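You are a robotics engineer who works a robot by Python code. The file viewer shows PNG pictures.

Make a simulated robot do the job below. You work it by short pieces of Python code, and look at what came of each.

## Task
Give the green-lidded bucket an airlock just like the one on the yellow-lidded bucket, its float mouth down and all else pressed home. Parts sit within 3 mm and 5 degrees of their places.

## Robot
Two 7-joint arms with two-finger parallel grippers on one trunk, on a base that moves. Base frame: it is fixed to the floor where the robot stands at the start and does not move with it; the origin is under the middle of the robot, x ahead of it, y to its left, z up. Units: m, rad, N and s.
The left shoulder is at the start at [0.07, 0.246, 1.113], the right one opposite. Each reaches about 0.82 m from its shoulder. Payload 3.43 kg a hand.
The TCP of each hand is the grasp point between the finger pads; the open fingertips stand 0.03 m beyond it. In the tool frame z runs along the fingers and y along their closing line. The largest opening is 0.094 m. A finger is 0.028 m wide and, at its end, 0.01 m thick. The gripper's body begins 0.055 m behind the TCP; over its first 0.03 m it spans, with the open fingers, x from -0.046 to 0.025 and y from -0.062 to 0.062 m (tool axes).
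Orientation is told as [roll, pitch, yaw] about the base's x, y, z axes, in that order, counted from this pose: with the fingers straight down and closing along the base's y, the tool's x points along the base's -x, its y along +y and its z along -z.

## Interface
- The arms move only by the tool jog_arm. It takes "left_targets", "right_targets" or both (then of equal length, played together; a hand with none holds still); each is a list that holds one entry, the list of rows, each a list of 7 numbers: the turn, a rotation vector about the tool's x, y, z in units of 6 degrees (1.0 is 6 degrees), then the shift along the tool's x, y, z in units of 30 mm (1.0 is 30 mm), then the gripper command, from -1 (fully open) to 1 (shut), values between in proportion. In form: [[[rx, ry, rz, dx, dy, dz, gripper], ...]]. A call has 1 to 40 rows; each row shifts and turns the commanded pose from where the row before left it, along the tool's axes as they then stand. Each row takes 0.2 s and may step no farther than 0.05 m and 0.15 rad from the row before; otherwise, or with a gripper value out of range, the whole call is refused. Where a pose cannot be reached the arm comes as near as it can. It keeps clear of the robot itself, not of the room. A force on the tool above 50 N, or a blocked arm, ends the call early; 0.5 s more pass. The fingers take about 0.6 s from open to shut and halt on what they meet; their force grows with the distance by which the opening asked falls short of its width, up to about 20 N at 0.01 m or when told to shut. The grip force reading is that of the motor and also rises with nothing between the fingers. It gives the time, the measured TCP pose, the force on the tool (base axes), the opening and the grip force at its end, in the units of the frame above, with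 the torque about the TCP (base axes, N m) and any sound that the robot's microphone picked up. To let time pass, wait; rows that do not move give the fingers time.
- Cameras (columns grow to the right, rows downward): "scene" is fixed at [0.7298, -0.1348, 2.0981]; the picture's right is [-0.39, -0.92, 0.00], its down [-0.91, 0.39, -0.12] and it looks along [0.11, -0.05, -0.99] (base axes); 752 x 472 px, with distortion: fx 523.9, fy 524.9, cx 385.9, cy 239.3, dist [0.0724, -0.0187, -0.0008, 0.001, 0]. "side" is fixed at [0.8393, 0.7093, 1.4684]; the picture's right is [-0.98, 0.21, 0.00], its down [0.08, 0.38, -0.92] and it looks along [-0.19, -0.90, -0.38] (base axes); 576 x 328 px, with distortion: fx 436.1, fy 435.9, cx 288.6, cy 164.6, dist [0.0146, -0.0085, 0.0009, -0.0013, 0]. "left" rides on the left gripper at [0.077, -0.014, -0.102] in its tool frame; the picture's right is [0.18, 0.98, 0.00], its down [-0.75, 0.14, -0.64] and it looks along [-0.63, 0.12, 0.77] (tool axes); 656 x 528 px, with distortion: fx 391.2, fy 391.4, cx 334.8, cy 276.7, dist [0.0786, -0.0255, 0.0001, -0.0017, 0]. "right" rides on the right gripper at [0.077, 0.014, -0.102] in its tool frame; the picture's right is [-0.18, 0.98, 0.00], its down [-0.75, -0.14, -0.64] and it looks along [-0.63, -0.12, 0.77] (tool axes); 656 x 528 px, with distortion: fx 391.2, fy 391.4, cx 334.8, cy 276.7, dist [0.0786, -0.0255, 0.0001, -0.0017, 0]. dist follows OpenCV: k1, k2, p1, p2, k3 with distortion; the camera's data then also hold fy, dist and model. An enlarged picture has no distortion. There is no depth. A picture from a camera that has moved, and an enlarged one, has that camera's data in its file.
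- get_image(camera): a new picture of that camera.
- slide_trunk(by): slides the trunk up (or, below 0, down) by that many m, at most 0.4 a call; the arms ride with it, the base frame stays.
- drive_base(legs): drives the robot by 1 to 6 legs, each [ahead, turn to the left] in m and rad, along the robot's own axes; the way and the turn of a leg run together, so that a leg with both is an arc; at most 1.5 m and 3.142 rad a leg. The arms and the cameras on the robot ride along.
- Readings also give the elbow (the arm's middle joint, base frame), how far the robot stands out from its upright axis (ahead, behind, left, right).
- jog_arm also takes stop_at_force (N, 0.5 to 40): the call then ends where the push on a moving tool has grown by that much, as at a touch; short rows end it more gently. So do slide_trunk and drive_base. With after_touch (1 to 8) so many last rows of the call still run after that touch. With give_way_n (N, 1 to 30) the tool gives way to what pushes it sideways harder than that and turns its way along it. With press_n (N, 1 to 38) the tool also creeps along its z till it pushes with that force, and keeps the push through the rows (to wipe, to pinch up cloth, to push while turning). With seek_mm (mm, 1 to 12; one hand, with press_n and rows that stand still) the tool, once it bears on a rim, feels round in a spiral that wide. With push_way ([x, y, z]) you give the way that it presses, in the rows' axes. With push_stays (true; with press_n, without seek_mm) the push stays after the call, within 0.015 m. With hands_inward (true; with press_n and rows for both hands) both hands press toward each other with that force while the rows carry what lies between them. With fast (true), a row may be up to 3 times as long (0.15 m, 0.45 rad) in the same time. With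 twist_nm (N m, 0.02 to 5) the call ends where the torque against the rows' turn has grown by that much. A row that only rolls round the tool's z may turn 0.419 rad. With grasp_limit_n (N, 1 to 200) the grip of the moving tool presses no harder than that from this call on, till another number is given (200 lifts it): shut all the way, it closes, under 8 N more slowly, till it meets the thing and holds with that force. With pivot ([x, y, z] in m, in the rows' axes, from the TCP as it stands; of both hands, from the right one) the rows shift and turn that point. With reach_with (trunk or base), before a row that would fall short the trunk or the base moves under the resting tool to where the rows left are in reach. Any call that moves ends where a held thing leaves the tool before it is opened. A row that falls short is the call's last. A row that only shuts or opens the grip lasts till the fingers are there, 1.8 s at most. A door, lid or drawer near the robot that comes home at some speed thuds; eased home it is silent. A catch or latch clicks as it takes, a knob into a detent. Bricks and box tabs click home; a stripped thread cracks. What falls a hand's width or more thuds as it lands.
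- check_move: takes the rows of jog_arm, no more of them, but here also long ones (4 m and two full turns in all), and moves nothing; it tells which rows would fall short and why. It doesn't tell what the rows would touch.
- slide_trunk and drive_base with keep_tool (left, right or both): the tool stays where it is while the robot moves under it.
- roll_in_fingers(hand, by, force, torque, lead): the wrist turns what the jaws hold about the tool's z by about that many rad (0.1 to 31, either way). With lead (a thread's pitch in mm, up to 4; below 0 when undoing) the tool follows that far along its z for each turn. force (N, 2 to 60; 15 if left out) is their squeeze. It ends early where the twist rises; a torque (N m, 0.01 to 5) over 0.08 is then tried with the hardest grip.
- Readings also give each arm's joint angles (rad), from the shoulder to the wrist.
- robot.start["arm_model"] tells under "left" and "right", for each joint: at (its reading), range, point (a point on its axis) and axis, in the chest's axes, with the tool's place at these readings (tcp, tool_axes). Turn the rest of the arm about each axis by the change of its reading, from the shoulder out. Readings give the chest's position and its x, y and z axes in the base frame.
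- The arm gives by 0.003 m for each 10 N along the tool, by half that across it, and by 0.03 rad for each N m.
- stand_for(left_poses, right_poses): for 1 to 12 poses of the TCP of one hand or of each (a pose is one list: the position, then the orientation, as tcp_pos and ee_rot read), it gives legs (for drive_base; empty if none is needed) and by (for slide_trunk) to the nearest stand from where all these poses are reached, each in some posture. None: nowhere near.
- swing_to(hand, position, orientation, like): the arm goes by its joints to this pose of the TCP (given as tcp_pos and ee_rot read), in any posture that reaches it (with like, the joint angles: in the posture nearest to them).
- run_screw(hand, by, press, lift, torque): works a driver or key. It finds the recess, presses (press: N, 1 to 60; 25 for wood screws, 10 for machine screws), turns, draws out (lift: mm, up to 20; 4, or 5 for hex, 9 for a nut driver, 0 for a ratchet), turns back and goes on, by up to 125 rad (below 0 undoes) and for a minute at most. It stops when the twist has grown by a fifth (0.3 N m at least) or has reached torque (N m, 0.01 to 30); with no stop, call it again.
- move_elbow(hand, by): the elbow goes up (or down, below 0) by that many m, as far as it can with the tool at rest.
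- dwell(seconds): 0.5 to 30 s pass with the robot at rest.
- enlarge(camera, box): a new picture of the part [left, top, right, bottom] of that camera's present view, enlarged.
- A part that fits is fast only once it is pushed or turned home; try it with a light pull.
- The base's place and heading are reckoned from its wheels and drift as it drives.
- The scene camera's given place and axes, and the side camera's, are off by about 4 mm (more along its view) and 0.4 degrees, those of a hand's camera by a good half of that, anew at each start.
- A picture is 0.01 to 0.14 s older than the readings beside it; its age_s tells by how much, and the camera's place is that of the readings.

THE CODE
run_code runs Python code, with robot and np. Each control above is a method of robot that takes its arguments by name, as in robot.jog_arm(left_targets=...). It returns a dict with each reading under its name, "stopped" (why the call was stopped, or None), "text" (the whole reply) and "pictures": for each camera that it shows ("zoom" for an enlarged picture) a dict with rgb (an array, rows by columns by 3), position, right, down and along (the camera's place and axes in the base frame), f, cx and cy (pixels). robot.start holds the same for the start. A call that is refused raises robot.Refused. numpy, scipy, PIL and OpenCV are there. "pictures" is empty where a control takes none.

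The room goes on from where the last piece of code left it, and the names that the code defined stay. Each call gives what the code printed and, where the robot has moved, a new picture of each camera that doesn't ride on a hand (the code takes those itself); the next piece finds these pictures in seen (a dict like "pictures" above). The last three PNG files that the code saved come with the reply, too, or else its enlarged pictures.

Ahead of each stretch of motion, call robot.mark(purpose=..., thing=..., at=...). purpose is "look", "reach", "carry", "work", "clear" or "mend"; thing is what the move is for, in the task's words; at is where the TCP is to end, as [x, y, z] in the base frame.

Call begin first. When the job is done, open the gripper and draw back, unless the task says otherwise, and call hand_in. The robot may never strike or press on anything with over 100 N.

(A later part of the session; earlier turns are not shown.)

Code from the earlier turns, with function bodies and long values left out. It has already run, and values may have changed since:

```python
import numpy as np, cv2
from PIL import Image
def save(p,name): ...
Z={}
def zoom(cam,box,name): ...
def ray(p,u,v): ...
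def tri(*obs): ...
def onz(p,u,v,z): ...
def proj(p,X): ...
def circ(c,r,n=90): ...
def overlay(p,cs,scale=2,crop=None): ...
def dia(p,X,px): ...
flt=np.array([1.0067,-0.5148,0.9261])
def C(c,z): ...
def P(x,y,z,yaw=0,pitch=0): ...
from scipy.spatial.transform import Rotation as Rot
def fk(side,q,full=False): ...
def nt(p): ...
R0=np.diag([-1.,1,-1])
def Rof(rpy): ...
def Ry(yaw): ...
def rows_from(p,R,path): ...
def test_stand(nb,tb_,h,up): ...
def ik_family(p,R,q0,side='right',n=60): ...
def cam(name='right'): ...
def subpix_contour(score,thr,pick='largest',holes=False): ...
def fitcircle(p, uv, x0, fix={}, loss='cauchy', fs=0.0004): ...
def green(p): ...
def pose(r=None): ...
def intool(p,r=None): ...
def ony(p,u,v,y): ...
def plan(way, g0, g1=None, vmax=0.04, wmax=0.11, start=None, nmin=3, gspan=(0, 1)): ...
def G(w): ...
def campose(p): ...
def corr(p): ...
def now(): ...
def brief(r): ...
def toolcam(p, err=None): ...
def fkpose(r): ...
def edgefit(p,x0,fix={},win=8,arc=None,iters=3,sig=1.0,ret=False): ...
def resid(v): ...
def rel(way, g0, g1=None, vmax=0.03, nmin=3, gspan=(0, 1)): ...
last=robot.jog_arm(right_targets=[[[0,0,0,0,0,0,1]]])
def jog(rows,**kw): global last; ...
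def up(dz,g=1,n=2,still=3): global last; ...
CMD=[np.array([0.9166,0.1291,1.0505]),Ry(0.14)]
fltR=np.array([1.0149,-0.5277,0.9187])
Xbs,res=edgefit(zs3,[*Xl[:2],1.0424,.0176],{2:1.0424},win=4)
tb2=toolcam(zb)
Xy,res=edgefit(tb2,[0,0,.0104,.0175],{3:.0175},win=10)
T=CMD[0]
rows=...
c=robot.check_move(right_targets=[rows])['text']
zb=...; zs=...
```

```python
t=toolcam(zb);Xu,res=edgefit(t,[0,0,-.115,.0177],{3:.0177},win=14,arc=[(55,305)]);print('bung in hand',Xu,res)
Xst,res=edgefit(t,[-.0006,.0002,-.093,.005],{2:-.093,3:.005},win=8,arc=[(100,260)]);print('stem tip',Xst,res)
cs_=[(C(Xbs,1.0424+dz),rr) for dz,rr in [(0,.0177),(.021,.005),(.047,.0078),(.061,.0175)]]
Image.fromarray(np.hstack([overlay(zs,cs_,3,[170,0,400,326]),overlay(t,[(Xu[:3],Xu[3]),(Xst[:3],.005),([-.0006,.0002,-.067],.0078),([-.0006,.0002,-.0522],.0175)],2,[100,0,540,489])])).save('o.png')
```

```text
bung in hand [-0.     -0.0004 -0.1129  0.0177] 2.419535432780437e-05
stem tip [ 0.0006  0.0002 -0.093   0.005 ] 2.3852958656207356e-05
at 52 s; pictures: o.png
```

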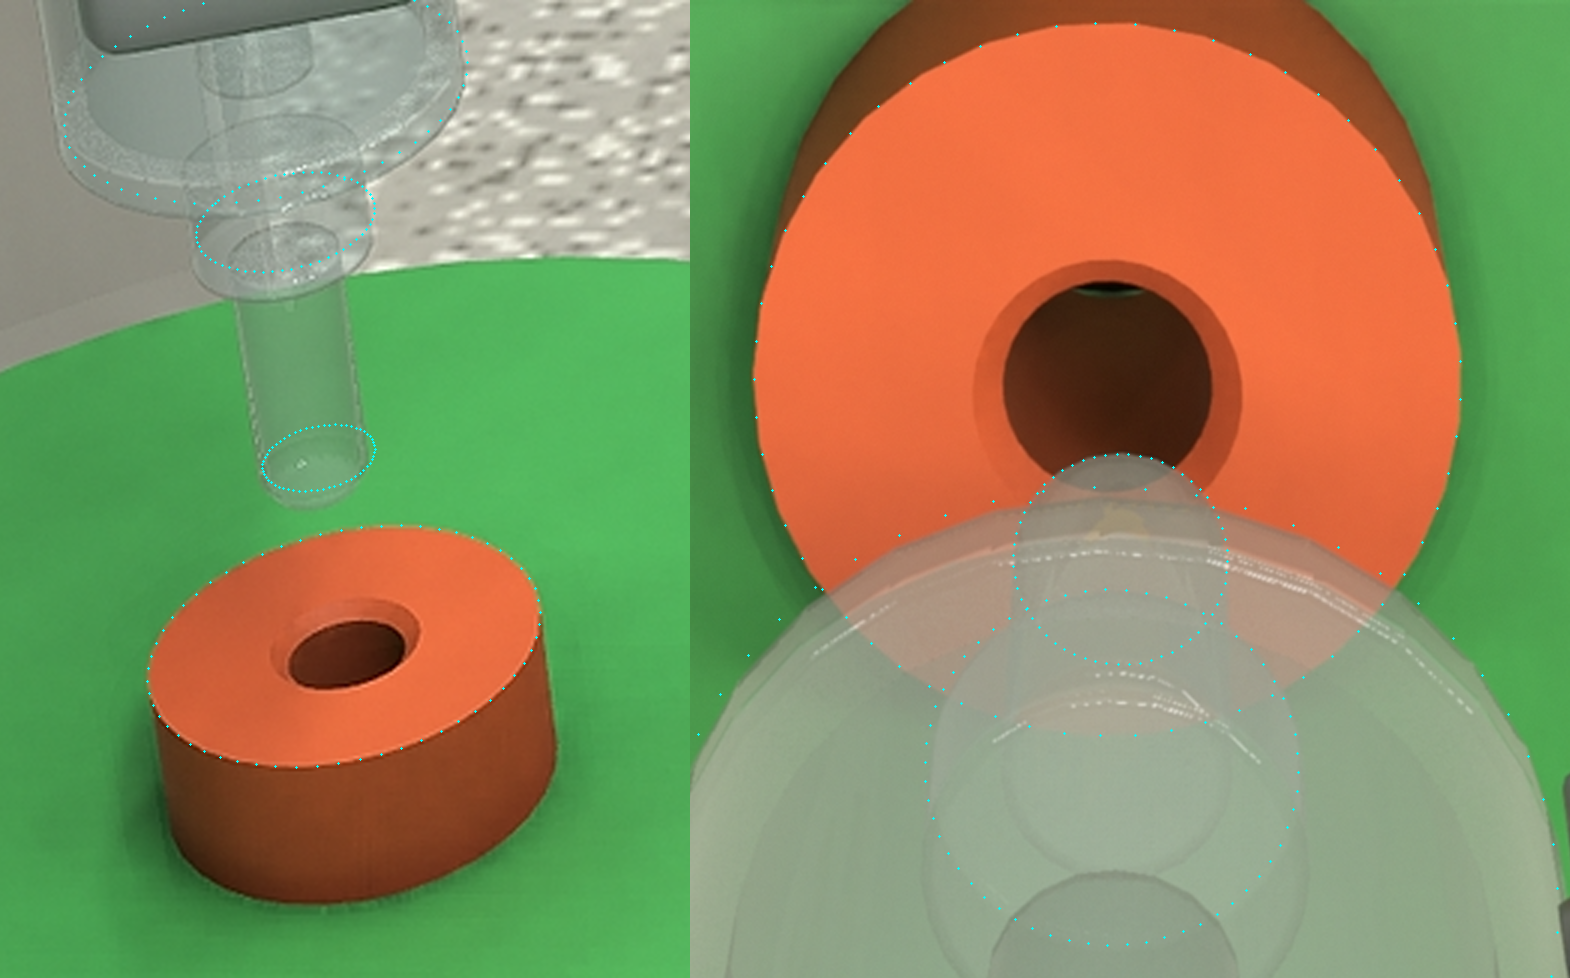

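```python
jog(rel([(-0.0007,-0.0006,-0.018)],1,vmax=0.012))
robot.mark(purpose='work',thing='airlock body',at=[0.9164,0.1284,1.106])
jog([[0,0,0,0,0,0,1]]*15,press_n=22)
zb=zoom('right',[230,100,450,330],'r_body');tb2=toolcam(zb)
Xy2,res=edgefit(tb2,Xy,{3:.0175},win=12);print(Xy2,res)
zs=zoom('side',[128,245,188,305],'s_hov')
Image.fromarray(overlay(zs,[(C(Xbs,1.0424+dz),rr) for dz,rr in [(0,.0177),(0,.0078),(.015,.0175)]],3,[170,60,400,326])).save('o.png')
```

```text
stopped None
t 53.4
right_tcp_pos [0.9164, 0.1299, 1.1322]
right_ee_rot [0.002, 0.0, 0.139]
right_ft_force [-0.1, 0.0, -0.4]
right_ft_torque [-0.05, 0.01, 0.0]
right_opening 0.0348
right_grasp_force 20.3
right_joint angles [2.201, -0.195, 0.103, 0.805, 0.531, -1.653, 1.143]
right_elbow [0.6814, -0.1061, 1.3589]
chest position [0.3132, -0.1205, 1.2139]
right joints allow a turn about the tool's z of [1.92, -4.538]
by camera [0.9164 0.1319 1.1329] [0.0012 0.0008 0.1385]
cmd [0.9164 0.1284 1.132 ] [0.   0.   0.14]
stopped None
t 56.5
right_tcp_pos [0.9171, 0.1306, 1.1065]
right_ee_rot [0.005, -0.013, 0.132]
right_ft_force [3.0, 0.7, 21.9]
right_ft_torque [-0.13, -0.06, -0.18]
right_opening 0.0348
right_grasp_force 19.5
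right_joint angles [2.182, -0.204, 0.087, 0.855, 0.497, -1.548, 1.101]
right_elbow [0.6805, -0.1012, 1.3499]
chest position [0.3105, -0.1208, 1.2124]
left_mean force [-0.13, -0.03, 0.03]
right_mean force [2.07, 0.11, 12.13]
right joints allow a turn about the tool's z of [1.92, -4.538]
heard snap
by camera [0.9178 0.1292 1.1059] [ 0.0054 -0.0121  0.1328]
cmd [0.9164 0.1284 1.132 ] [0.   0.   0.14]
[-0.0001  0.0002  0.01    0.0175] 9.855882334722406e-05
at 57 s; pictures: scene, side, r_body.png, s_hov.png, o.png
```

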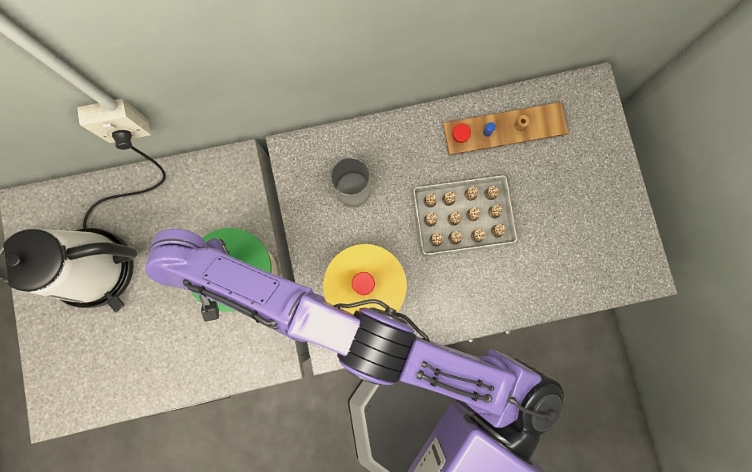

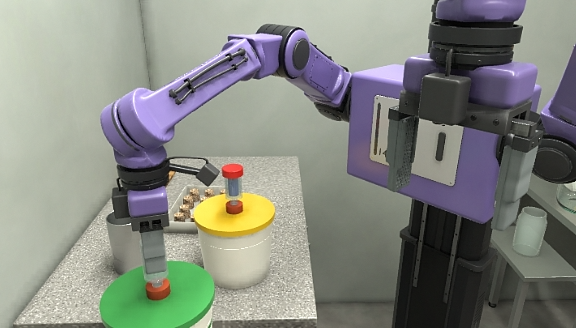

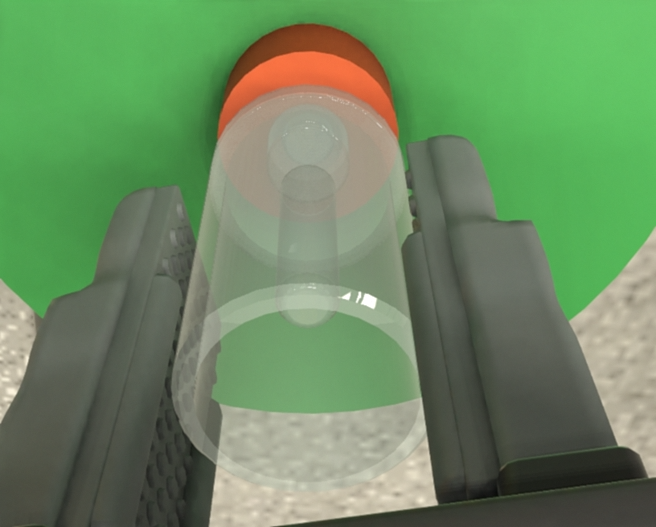

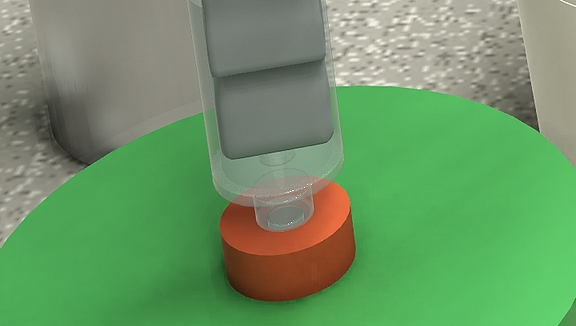

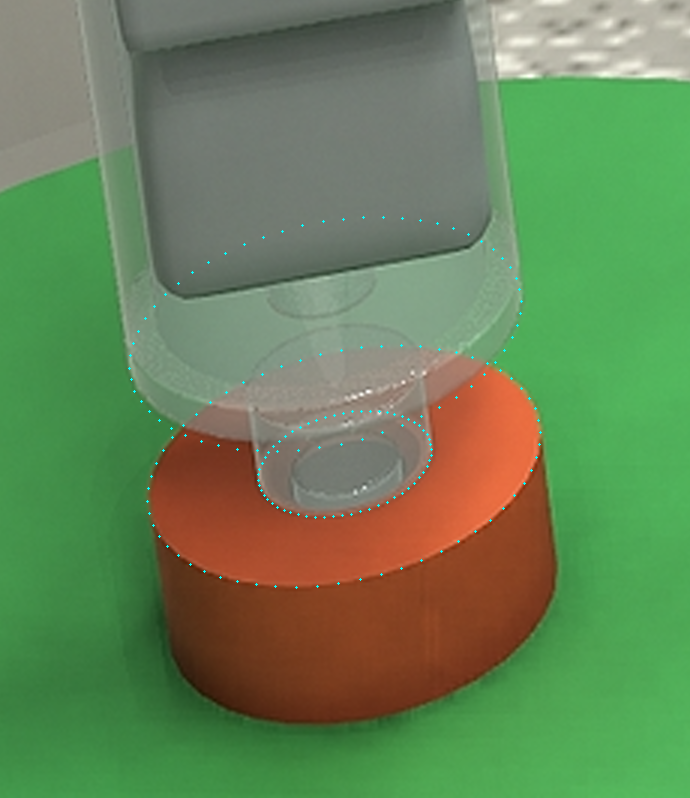

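```python
f=up(0.0143,n=4)
if f>-1.8 and not last.get('heard'): f=up((f+2.7)/1660,n=1)
brief(last)
zs=zoom('side',[128,245,188,305],'s_hov')
Image.fromarray(overlay(zs,[(C(Xbs,1.0424+dz),rr) for dz,rr in [(0,.0177),(0,.0078),(.016,.0175)]],3,[170,60,400,326])).save('o.png')
```

```text
up 0.0143 F [-1.22, -3.94, -3.34] [-2.4, -3.9, -3.3] [0.9175, 0.1309, 1.1065] None None
stopped None
t 58.0
right_tcp_pos [0.9175, 0.1309, 1.1065]
right_ee_rot [-0.001, -0.004, 0.134]
right_ft_force [-2.4, -3.9, -3.3]
right_ft_torque [-0.02, -0.16, -0.11]
right_opening 0.0344
right_grasp_force 20.1
right_joint angles [2.182, -0.206, 0.091, 0.85, 0.501, -1.564, 1.108]
right_elbow [0.6805, -0.1012, 1.3499]
chest position [0.3139, -0.1206, 1.2131]
left_mean force [-0.06, 0.01, -0.1]
right_mean force [-1.22, -3.94, -3.34]
right joints allow a turn about the tool's z of [1.92, -4.538]
by camera [0.9183 0.1281 1.1068] [ 0.0002 -0.0033  0.1336]
at 58 s; pictures: scene, side, s_hov.png, o.png
```

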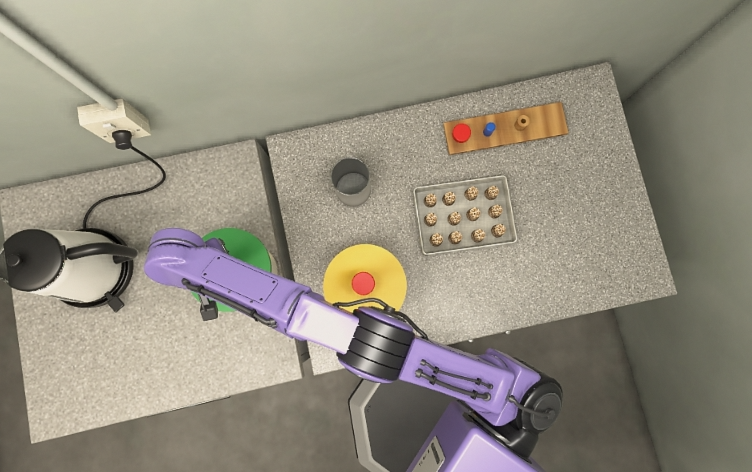

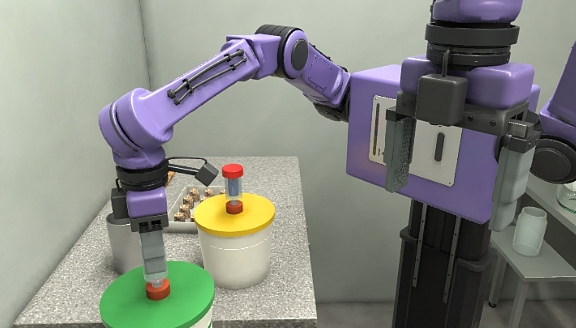

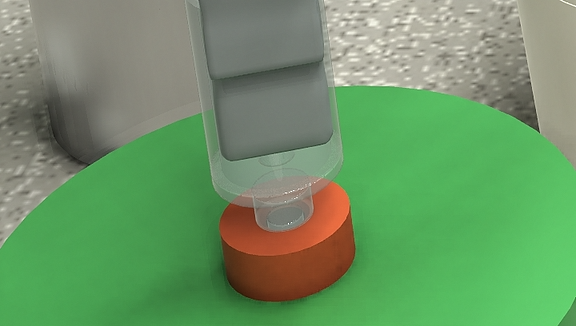

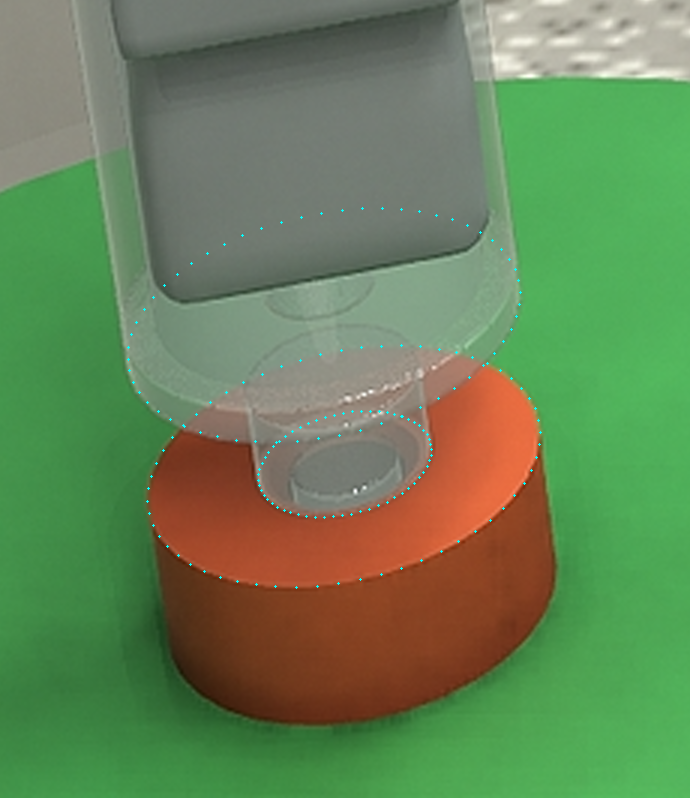

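```python
robot.mark(purpose='clear',thing='airlock body',at=[0.9166,0.129,1.165])
jog([[0,0,0,0,0,0,G(0.06)]])
def rebase():
    T1,R1=pose();T2,R2=now();CMD[0]=(T1+T2)/2;CMD[1]=Rot.from_matrix(np.stack([R1,R2])).mean().as_matrix();print('rebased',CMD[0],Rot.from_matrix(CMD[1]@R0.T).as_euler('xyz'))
rebase();T=CMD[0]
rows,Q=plan([(T[0],T[1],1.135,0.14),(T[0],T[1],1.16,0.14),(0.94,0.06,1.18,0.04),(0.99,-0.15,1.15,-0.29),(1.01,-0.40,1.06,-0.65),(fltR[0],fltR[1],0.995,-0.85)],G(0.06),G(0.048),start=tuple(CMD),gspan=(0.4,0.8))
print(len(rows));print(Q[:7]);c=robot.check_move(right_targets=[rows])['text'];print(c)
if c.startswith('every'):
    robot.mark(purpose='reach',thing='float',at=[1.015,-0.528,0.94])
    jog(rows)
    zb=zoom('right',[270,90,410,210],'r_flt');zs=zoom('side',[115,140,185,215],'s_hov');zs3=zoom('side',[125,235,190,305],'s_body')
```

```text
stopped None
t 59.8
right_tcp_pos [0.9171, 0.1291, 1.1068]
right_ee_rot [0.001, -0.005, 0.143]
right_ft_force [-0.6, -0.2, 0.2]
right_ft_torque [0.0, -0.02, 0.01]
right_opening 0.0597
right_grasp_force 0.1
right_joint angles [2.185, -0.202, 0.093, 0.857, 0.499, -1.562, 1.098]
right_elbow [0.6787, -0.1007, 1.3507]
chest position [0.3129, -0.1203, 1.2132]
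left_mean force [0.12, -0.02, -0.19]
right_mean force [0.03, -0.35, 0.11]
right joints allow a turn about the tool's z of [1.92, -4.538]
by camera [0.918  0.1291 1.108 ] [ 0.0004 -0.0046  0.143 ]
cmd [0.9164 0.1284 1.132 ] [0.   0.   0.14]
rebased [0.9175 0.1291 1.1074] [ 0.0007 -0.0048  0.143 ]
22
[[ 0.9175  0.1291  1.1141  0.1419]
 [ 0.9175  0.1291  1.1341  0.14  ]
 [ 0.9189  0.1252  1.1658  0.1345]
 [ 0.931   0.0892  1.1773  0.0827]
 [ 0.9425  0.0511  1.1799  0.0265]
 [ 0.9535  0.0127  1.1777 -0.0328]
 [ 0.9641 -0.0256  1.1732 -0.0937]]
every row is in reach
stopped None
t 65.4
right_tcp_pos [1.0117, -0.5255, 0.9969]
right_ee_rot [-0.003, 0.001, -0.854]
right_ft_force [0.5, -0.3, -0.6]
right_ft_torque [0.01, -0.03, -0.01]
right_opening 0.0477
right_grasp_force 0.1
right_joint angles [2.449, 0.817, -0.681, 1.121, 0.281, -1.183, 0.763]
right_elbow [0.7387, -0.4036, 1.3399]
chest position [0.313, -0.1205, 1.2132]
right joints allow a turn about the tool's z of [2.443, -4.189]
by camera [ 1.0122 -0.5275  0.9961] [-0.0043  0.0025 -0.8528]
cmd [ 1.0149 -0.5277  0.995 ] [ 0.    0.   -0.85]
at 65 s; pictures: scene, side, r_flt.png, s_hov.png, s_body.png
```

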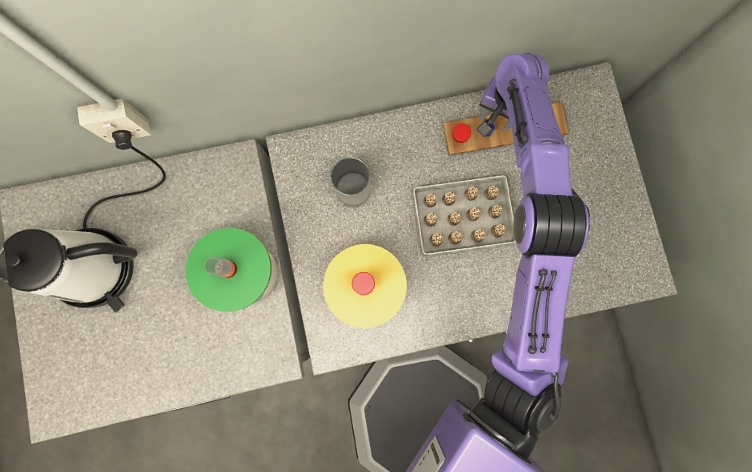

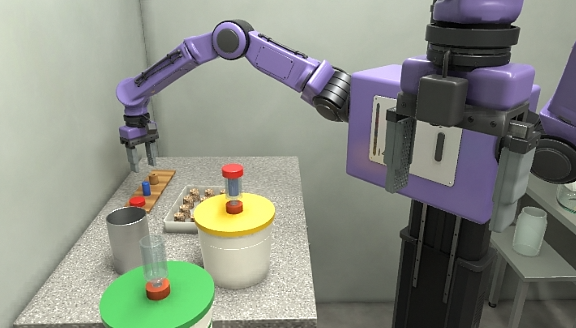

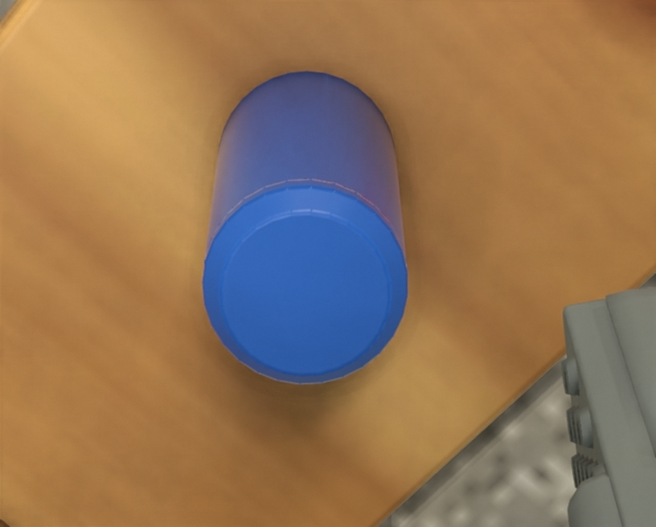

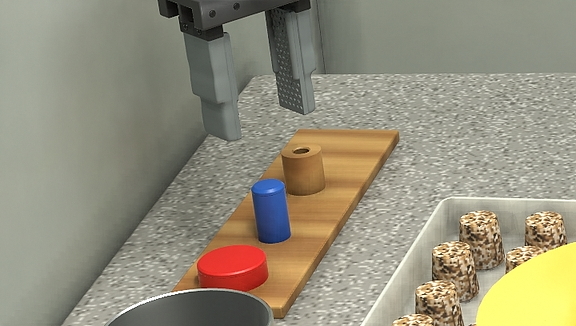

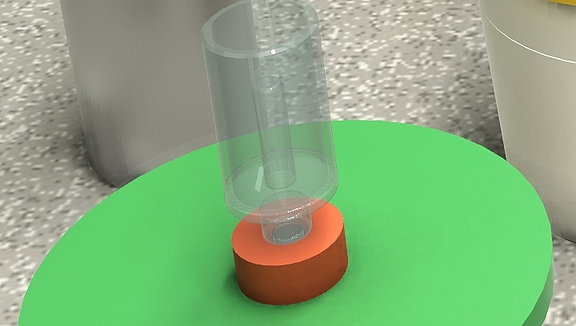

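```python
t=toolcam(zb)
for z in (-.078,-.080,-.082):
    c0=onz(t,305,283,z);print(edgefit(t,[*c0,.0108],{2:z},win=5,arc=[(-85,85)]),edgefit(t,[*c0[:2],z-.035,.0108],{2:z-.035,3:.0108},win=8,arc=[(100,260)]))
p2=Z['t_parts2'];print(edgefit(p2,[*onz(p2,524.5,205,.924),.0108],{2:.924},win=3))
Xf,_=edgefit(t,[*onz(t,305,283,-.08),.0108],{2:-.080},win=5,arc=[(-85,85)])
Image.fromarray(overlay(t,[(Xf[:3],Xf[3]),(Xf[:3]+[0,0,.002],Xf[3]-.002),(Xf[:3]-[0,0,.035],Xf[3])],2,[150,30,460,420])).save('o.png')
R=Ry(-0.853)
for dz in (0.076,0.078,0.080):
    Tc=flt-Rot.from_euler('z',-.853).apply([Xf[0],Xf[1],-dz]);print(dz,proj(zs,[Tc+R@np.array([.014,.024,.03]),Tc+R@np.array([.014,-.024,.03])]).ravel())
```

```text
(array([ 0.001 ,  0.0013, -0.078 ,  0.0108]), 2.8887484812268466e-05) (array([ 0.0003,  0.0016, -0.113 ,  0.0108]), 3.0550751294166484e-06)
(array([ 0.0019,  0.0011, -0.08  ,  0.0109]), 2.948745885904963e-05) (array([ 0.0008,  0.0015, -0.115 ,  0.0108]), 2.5649594000400934e-05)
(array([ 0.0027,  0.001 , -0.082 ,  0.011 ]), 2.5689916778785446e-05) (array([ 0.0014,  0.0014, -0.117 ,  0.0108]), 3.0335080740274967e-05)
(array([ 1.0076, -0.5155,  0.924 ,  0.0108]), 4.407895855840227e-05)
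0.076 [244.3522 140.3478 305.2333 117.3636]
0.078 [243.9508 137.534  304.8799 114.6142]
0.08 [243.5489 134.7166 304.5261 111.8615]
at 65 s; pictures: o.png
```

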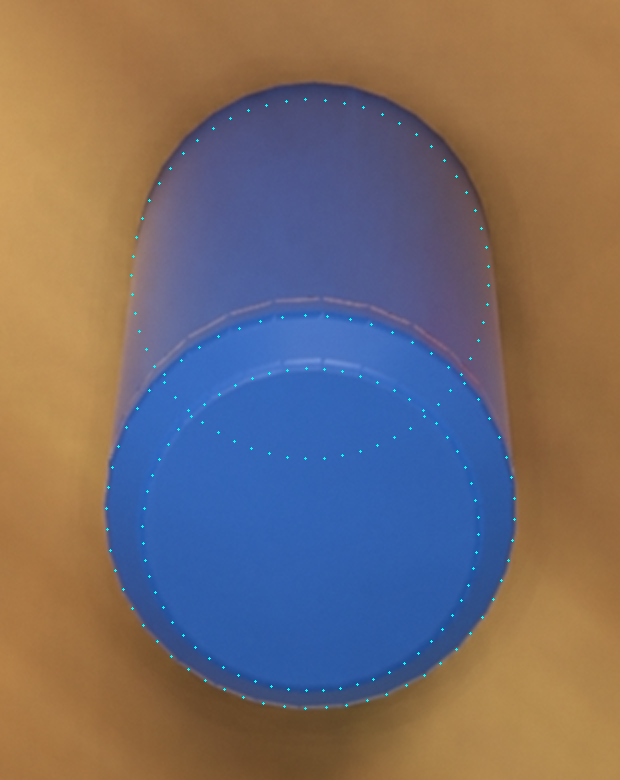

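```python
jog(rel([(0.0016,0.0014,-0.059)],G(0.048),vmax=0.022))
zb=zoom('right',[260,130,410,280],'r_flt');t=toolcam(zb)
Xf,res=edgefit(t,[0,0,-.020,.0109],{3:.0109},win=14);print(Xf,res)
if abs(Xf[0])<.002 and abs(Xf[1])<.0015:
    jog([[0,0,0,0,0,0,1]],grasp_limit_n=12)
    zb=zoom('right',[260,130,410,280],'r_flt2');t=toolcam(zb)
    Xf,res=edgefit(t,Xf,{3:.0109},win=14);print(Xf,res)
    zs=zoom('side',[120,160,175,210],'s_hov')
```

```text
stopped None
t 67.5
right_tcp_pos [1.0121, -0.5282, 0.9373]
right_ee_rot [-0.005, 0.001, -0.854]
right_ft_force [-0.9, 0.0, 1.0]
right_ft_torque [-0.02, 0.05, 0.03]
right_opening 0.0477
right_grasp_force 0.1
right_joint angles [2.286, 0.888, -0.572, 1.073, 0.265, -1.086, 0.723]
right_elbow [0.7514, -0.4096, 1.3053]
chest position [0.313, -0.1205, 1.2132]
right joints allow a turn about the tool's z of [2.618, -4.363]
by camera [ 1.0133 -0.5294  0.9396] [-0.004   0.0031 -0.8539]
cmd [ 1.017 -0.528  0.936] [ 0.    0.   -0.85]
[-0.0003  0.0017 -0.0208  0.0109] 6.681753296548885e-05
at 68 s; pictures: scene, side, r_flt.png
```

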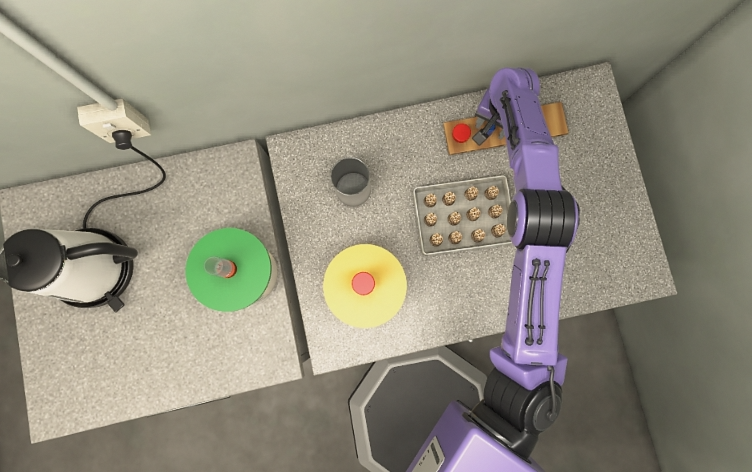

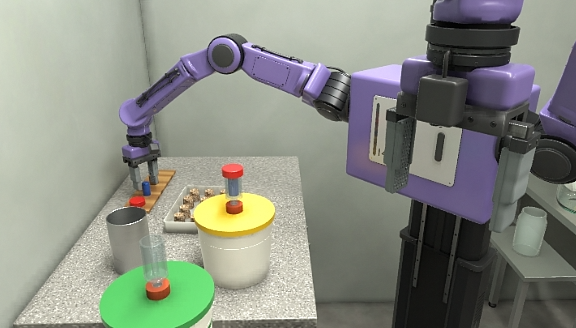

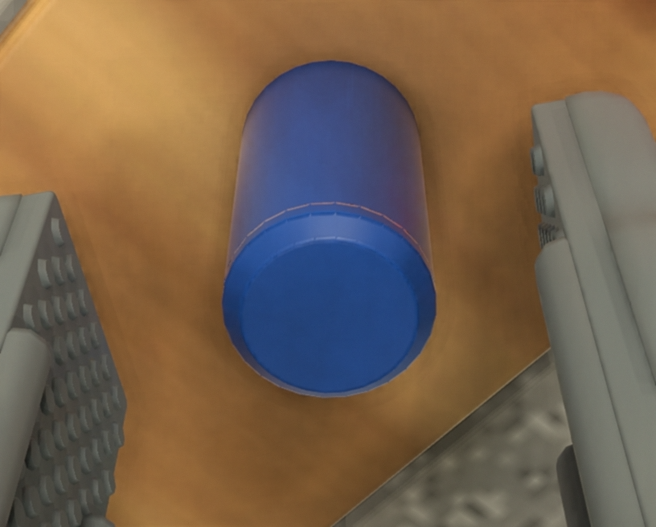

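```python
jog([[0,0,0,0,0.0015/0.03,0.001/0.03,G(0.034)],[0,0,0,0,0,0,1]],grasp_limit_n=12)
zb=zoom('right',[260,130,410,280],'r_flt2');t=toolcam(zb)
Xf,res=edgefit(t,[-.0003,.0002,-.020,.0109],{3:.0109},win=14);print(Xf,res)
zs=zoom('side',[120,160,175,210],'s_hov')
zs3=zoom('side',[125,222,190,302],'s_body')
Xr,res=edgefit(zs3,[*Xbs[:2],1.0424+.0785,.0175],{3:.0175,1:Xbs[1]},win=5);print('rim',Xr,res)
Image.fromarray(overlay(zs3,[(Xr[:3],.0175),(C(Xbs,Xr[2]-.022),.006)],3,[170,0,400,326])).save('o.png')
```

```text
stopped None
t 69.0
right_tcp_pos [1.0142, -0.5265, 0.9354]
right_ee_rot [-0.005, 0.001, -0.854]
right_ft_force [0.5, -0.7, 0.8]
right_ft_torque [0.01, 0.02, -0.01]
right_opening 0.0213
right_grasp_force 11.8
right_joint angles [2.272, 0.888, -0.562, 1.065, 0.265, -1.087, 0.726]
right_elbow [0.7551, -0.4089, 1.3028]
chest position [0.313, -0.1204, 1.2132]
right joints allow a turn about the tool's z of [2.618, -4.363]
by camera [ 1.014  -0.5275  0.9376] [-0.005   0.0023 -0.8528]
cmd [ 1.0181 -0.527   0.935 ] [ 0.    0.   -0.85]
[-0.001   0.0001 -0.0182  0.0109] 0.0003057194113601719
rim [0.9208 0.1329 1.1203 0.0175] 0.0003049629651231834
at 69 s; pictures: scene, side, s_hov.png, s_body.png, o.png
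```

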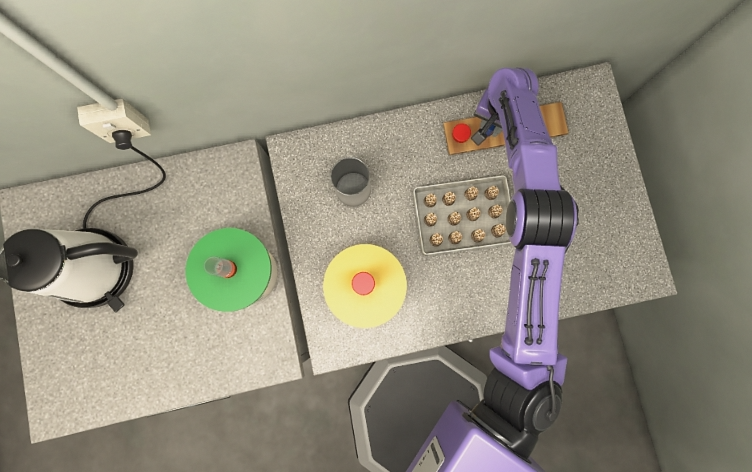

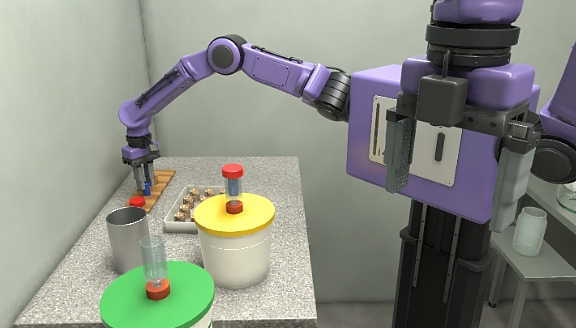

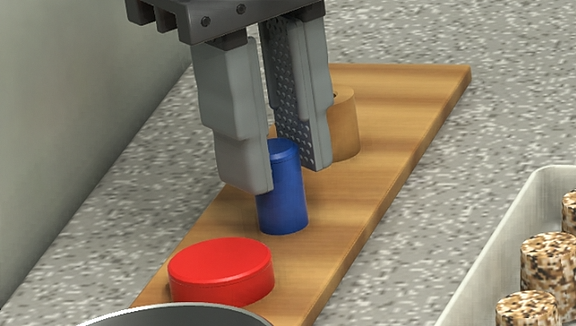

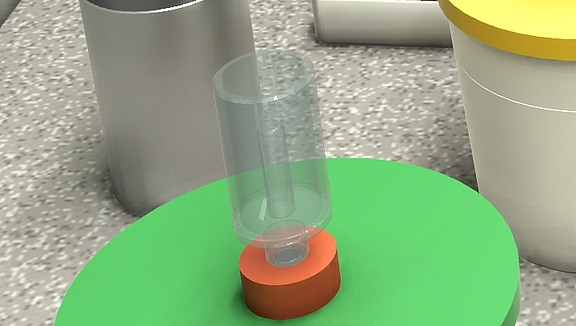

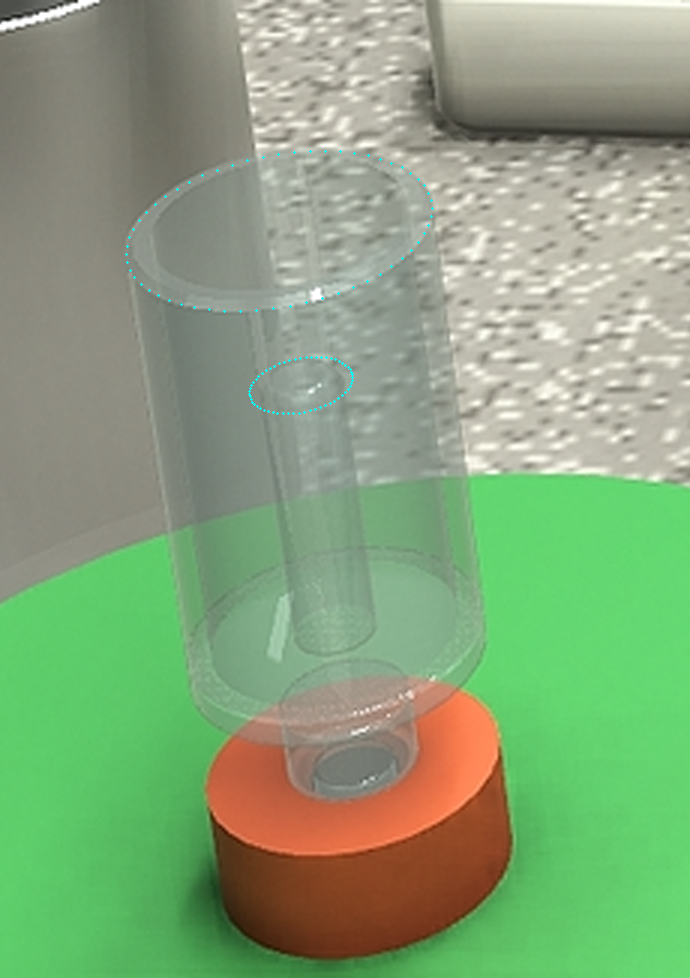

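```python
rebase();T=CMD[0]
rows,Q=plan([(T[0],T[1],0.97,-0.853),(T[0],T[1]+.005,1.01,-0.85),(1.008,-0.40,1.11,-0.65),(0.985,-0.15,1.18,-0.29),(0.94,0.06,1.198,0.04),(0.9175,0.1295,1.19,0.14)],1,start=tuple(CMD))
print(len(rows));c=robot.check_move(right_targets=[rows])['text'];print(c)
if c.startswith('every'):
    robot.mark(purpose='carry',thing='float',at=[0.9175,0.1295,1.148])
    jog(rows)
    zb=zoom('right',[265,100,405,250],'r_flt');zs=zoom('side',[118,205,188,275],'s_hov')
```

```text
rebased [ 1.0141 -0.527   0.9365] [-0.005   0.0017 -0.8534]
23
every row is in reach
stopped None
t 74.1
right_tcp_pos [0.9163, 0.1311, 1.1903]
right_ee_rot [0.004, -0.002, 0.142]
right_ft_force [0.1, -0.3, 0.6]
right_ft_torque [0.0, -0.03, 0.01]
right_opening 0.0213
right_grasp_force 12.1
right_joint angles [2.204, -0.19, 0.106, 0.641, 0.625, -1.878, 1.244]
right_elbow [0.6784, -0.1064, 1.3564]
chest position [0.3127, -0.1204, 1.2128]
right joints allow a turn about the tool's z of [1.745, -4.538]
by camera [0.9178 0.1298 1.1902] [ 0.0033 -0.002   0.1416]
cmd [0.9175 0.1295 1.19  ] [0.   0.   0.14]
at 74 s; pictures: scene, side, r_flt.png, s_hov.png
```

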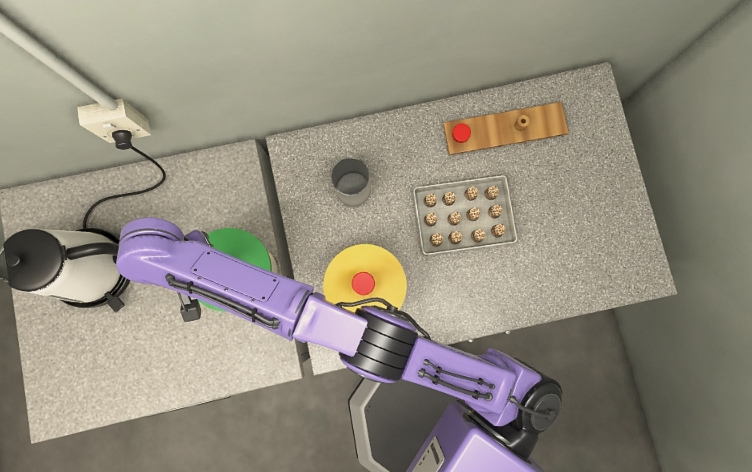

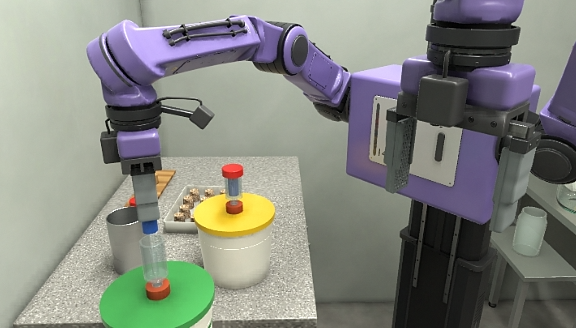

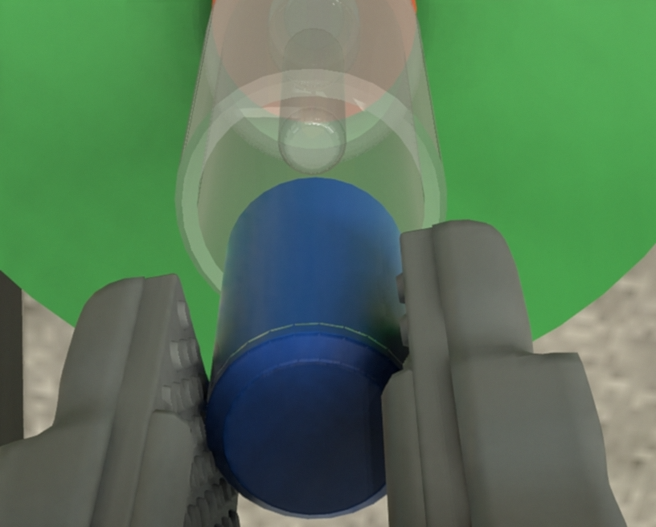

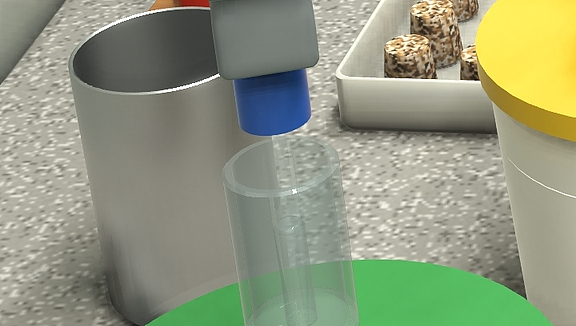

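```python
t=toolcam(zb);Xm,res=edgefit(t,[0,0,-.074,.0175],{3:.0175},win=8,arc=[(80,280)]);print('rim in hand',Xm,res)
Xf,res=edgefit(t,[-.0005,.0002,-.019,.0109],{3:.0109},win=10,arc=[(-40,40),(130,230)]);print('float',Xf,res)
Xfb,res=edgefit(zs,[*Xr[:2],Xr[2]+.018,.0109],{3:.0109,1:Xr[1]},win=8,arc=[(10,170)]);print('float mouth, side',Xfb-Xr,res)
Image.fromarray(np.hstack([overlay(zs,[(Xr[:3],.0175),(Xfb[:3],.0109)],3,[170,0,400,326]),overlay(t,[(Xm[:3],Xm[3]),(Xf[:3],Xf[3]),(Xf[:3]-[0,0,.037],Xf[3])],2,[100,38,540,527])])).save('o.png')
```

```text
rim in hand [-0.0007 -0.0005 -0.0712  0.0175] 2.81808241717231e-05
float [-0.003   0.0006 -0.0146  0.0109] 6.52691538542919e-05
float mouth, side [-0.0005  0.      0.0178 -0.0066] 2.078139946052812e-05
at 74 s; pictures: o.png
```

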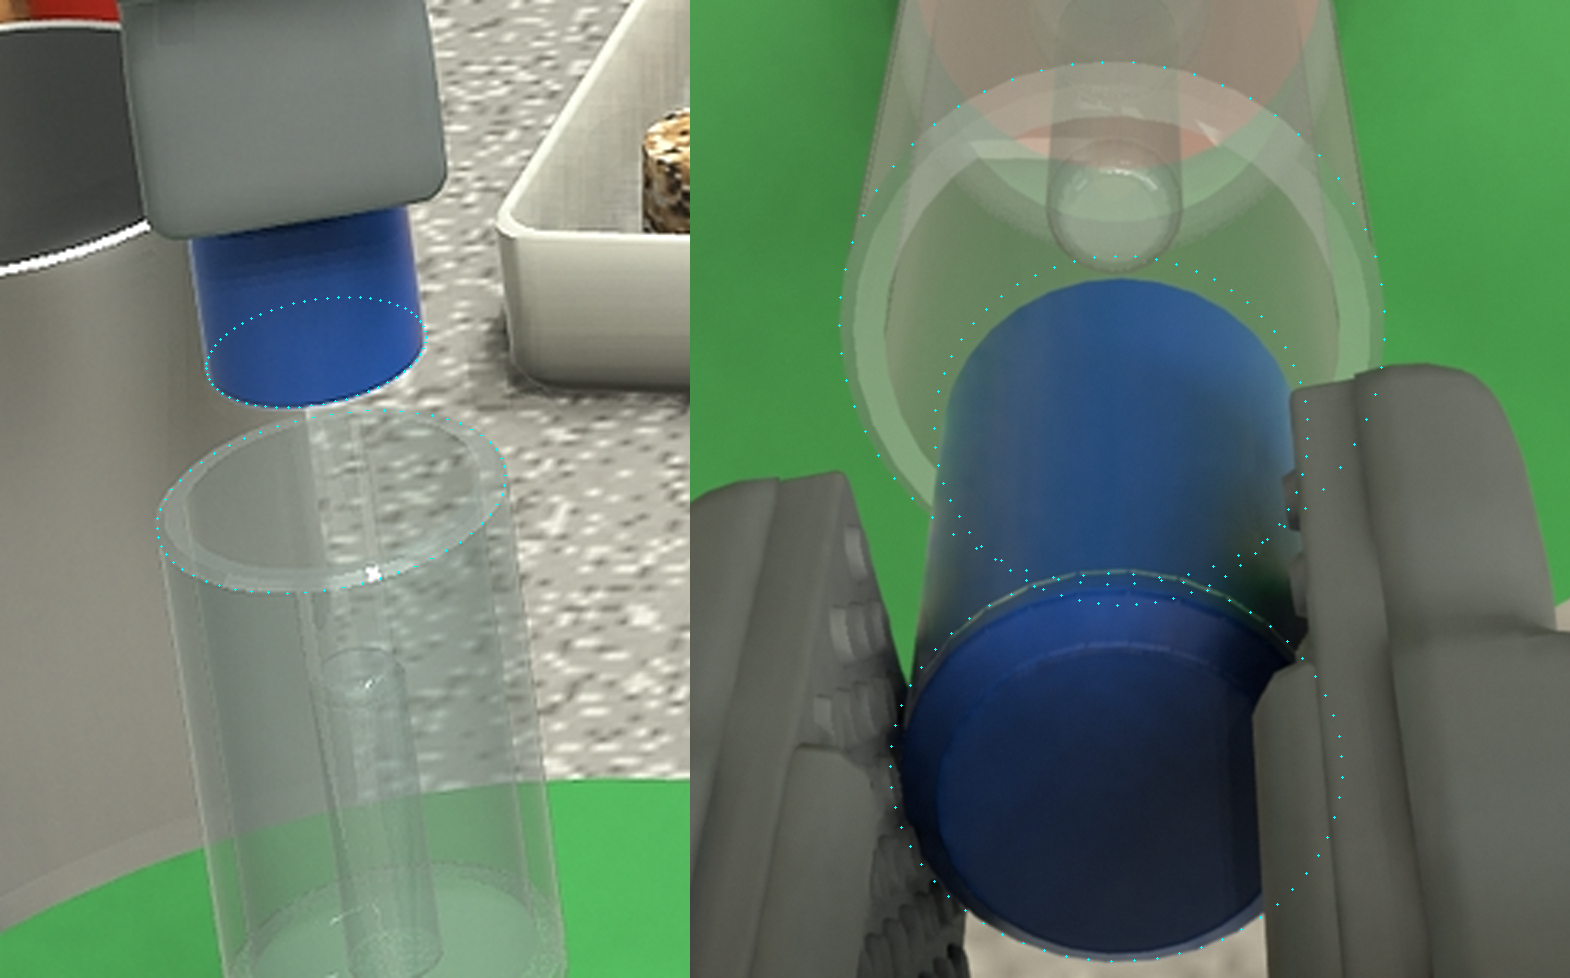

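```python
jog(rel([(0.0005,-0.0007,-0.015),(0.0005,-0.0007,-0.041)],1,vmax=0.006),stop_at_force=3.5)
zs=zoom('side',[122,215,188,290],'s_hov');zb=zoom('right',[255,110,415,270],'r_flt')
Image.fromarray(overlay(zs,[(Xr[:3],.0175)],3,[170,0,400,326])).save('o.png')
```

```text
stopped None
t 76.5
right_tcp_pos [0.9182, 0.1302, 1.15]
right_ee_rot [0.002, -0.002, 0.142]
right_ft_force [-0.3, 0.1, -0.9]
right_ft_torque [0.03, 0.03, 0.01]
right_opening 0.0213
right_grasp_force 12.3
right_joint angles [2.211, -0.199, 0.086, 0.771, 0.571, -1.707, 1.154]
right_elbow [0.6796, -0.1065, 1.3607]
chest position [0.3128, -0.1203, 1.2128]
right joints allow a turn about the tool's z of [1.92, -4.538]
by camera [0.9185 0.1297 1.1493] [ 0.0021 -0.002   0.1433]
cmd [0.9181 0.1289 1.149 ] [0.   0.   0.14]
at 77 s; pictures: scene, side, s_hov.png, r_flt.png, o.png
```

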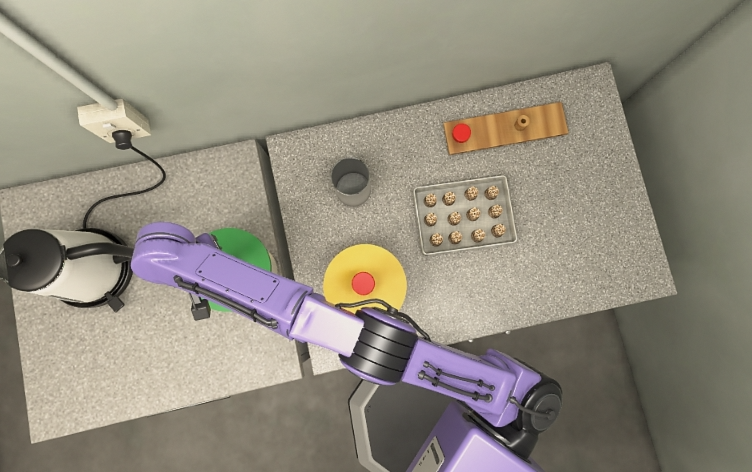

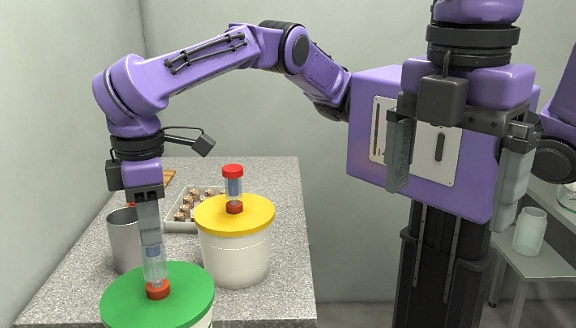

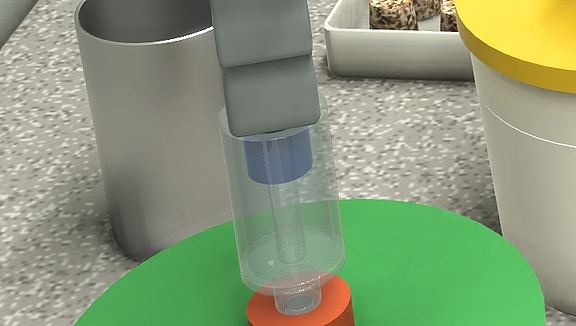

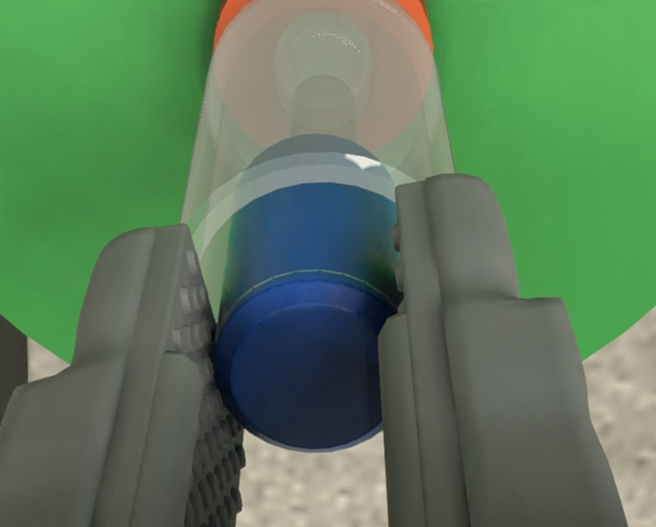

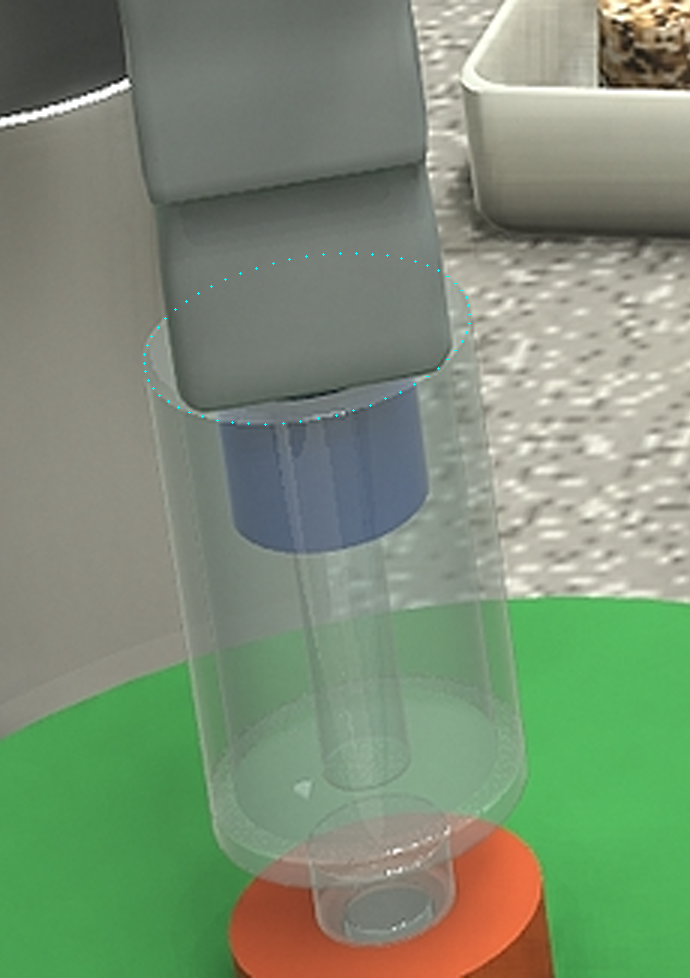

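```python
robot.mark(purpose='clear',thing='float',at=[0.918,0.129,1.149])
jog([[0,0,0,0,0,0,G(0.04)]])
zs=zoom('side',[122,225,188,305],'s_hov');zb=zoom('right',[255,90,415,250],'r_flt')
Image.fromarray(overlay(zs,[(Xr[:3],.0175),(C(Xr,1.0625),.0109)],3,[170,0,400,326])).save('o.png')
```

```text
stopped None
t 77.5
right_tcp_pos [0.9183, 0.1304, 1.1497]
right_ee_rot [0.002, -0.002, 0.142]
right_ft_force [0.8, -0.5, 0.1]
right_ft_torque [-0.02, 0.03, -0.01]
right_opening 0.0402
right_grasp_force 0.0
right_joint angles [2.21, -0.199, 0.086, 0.77, 0.572, -1.709, 1.154]
right_elbow [0.6796, -0.1065, 1.3607]
chest position [0.3129, -0.1202, 1.2128]
left_mean force [-0.05, -0.07, -0.13]
right_mean force [0.25, 0.0, 0.1]
right joints allow a turn about the tool's z of [1.92, -4.538]
by camera [0.9187 0.1299 1.1491] [ 0.0018 -0.002   0.1435]
cmd [0.9181 0.1289 1.149 ] [0.   0.   0.14]
at 78 s; pictures: scene, side, s_hov.png, r_flt.png, o.png
```

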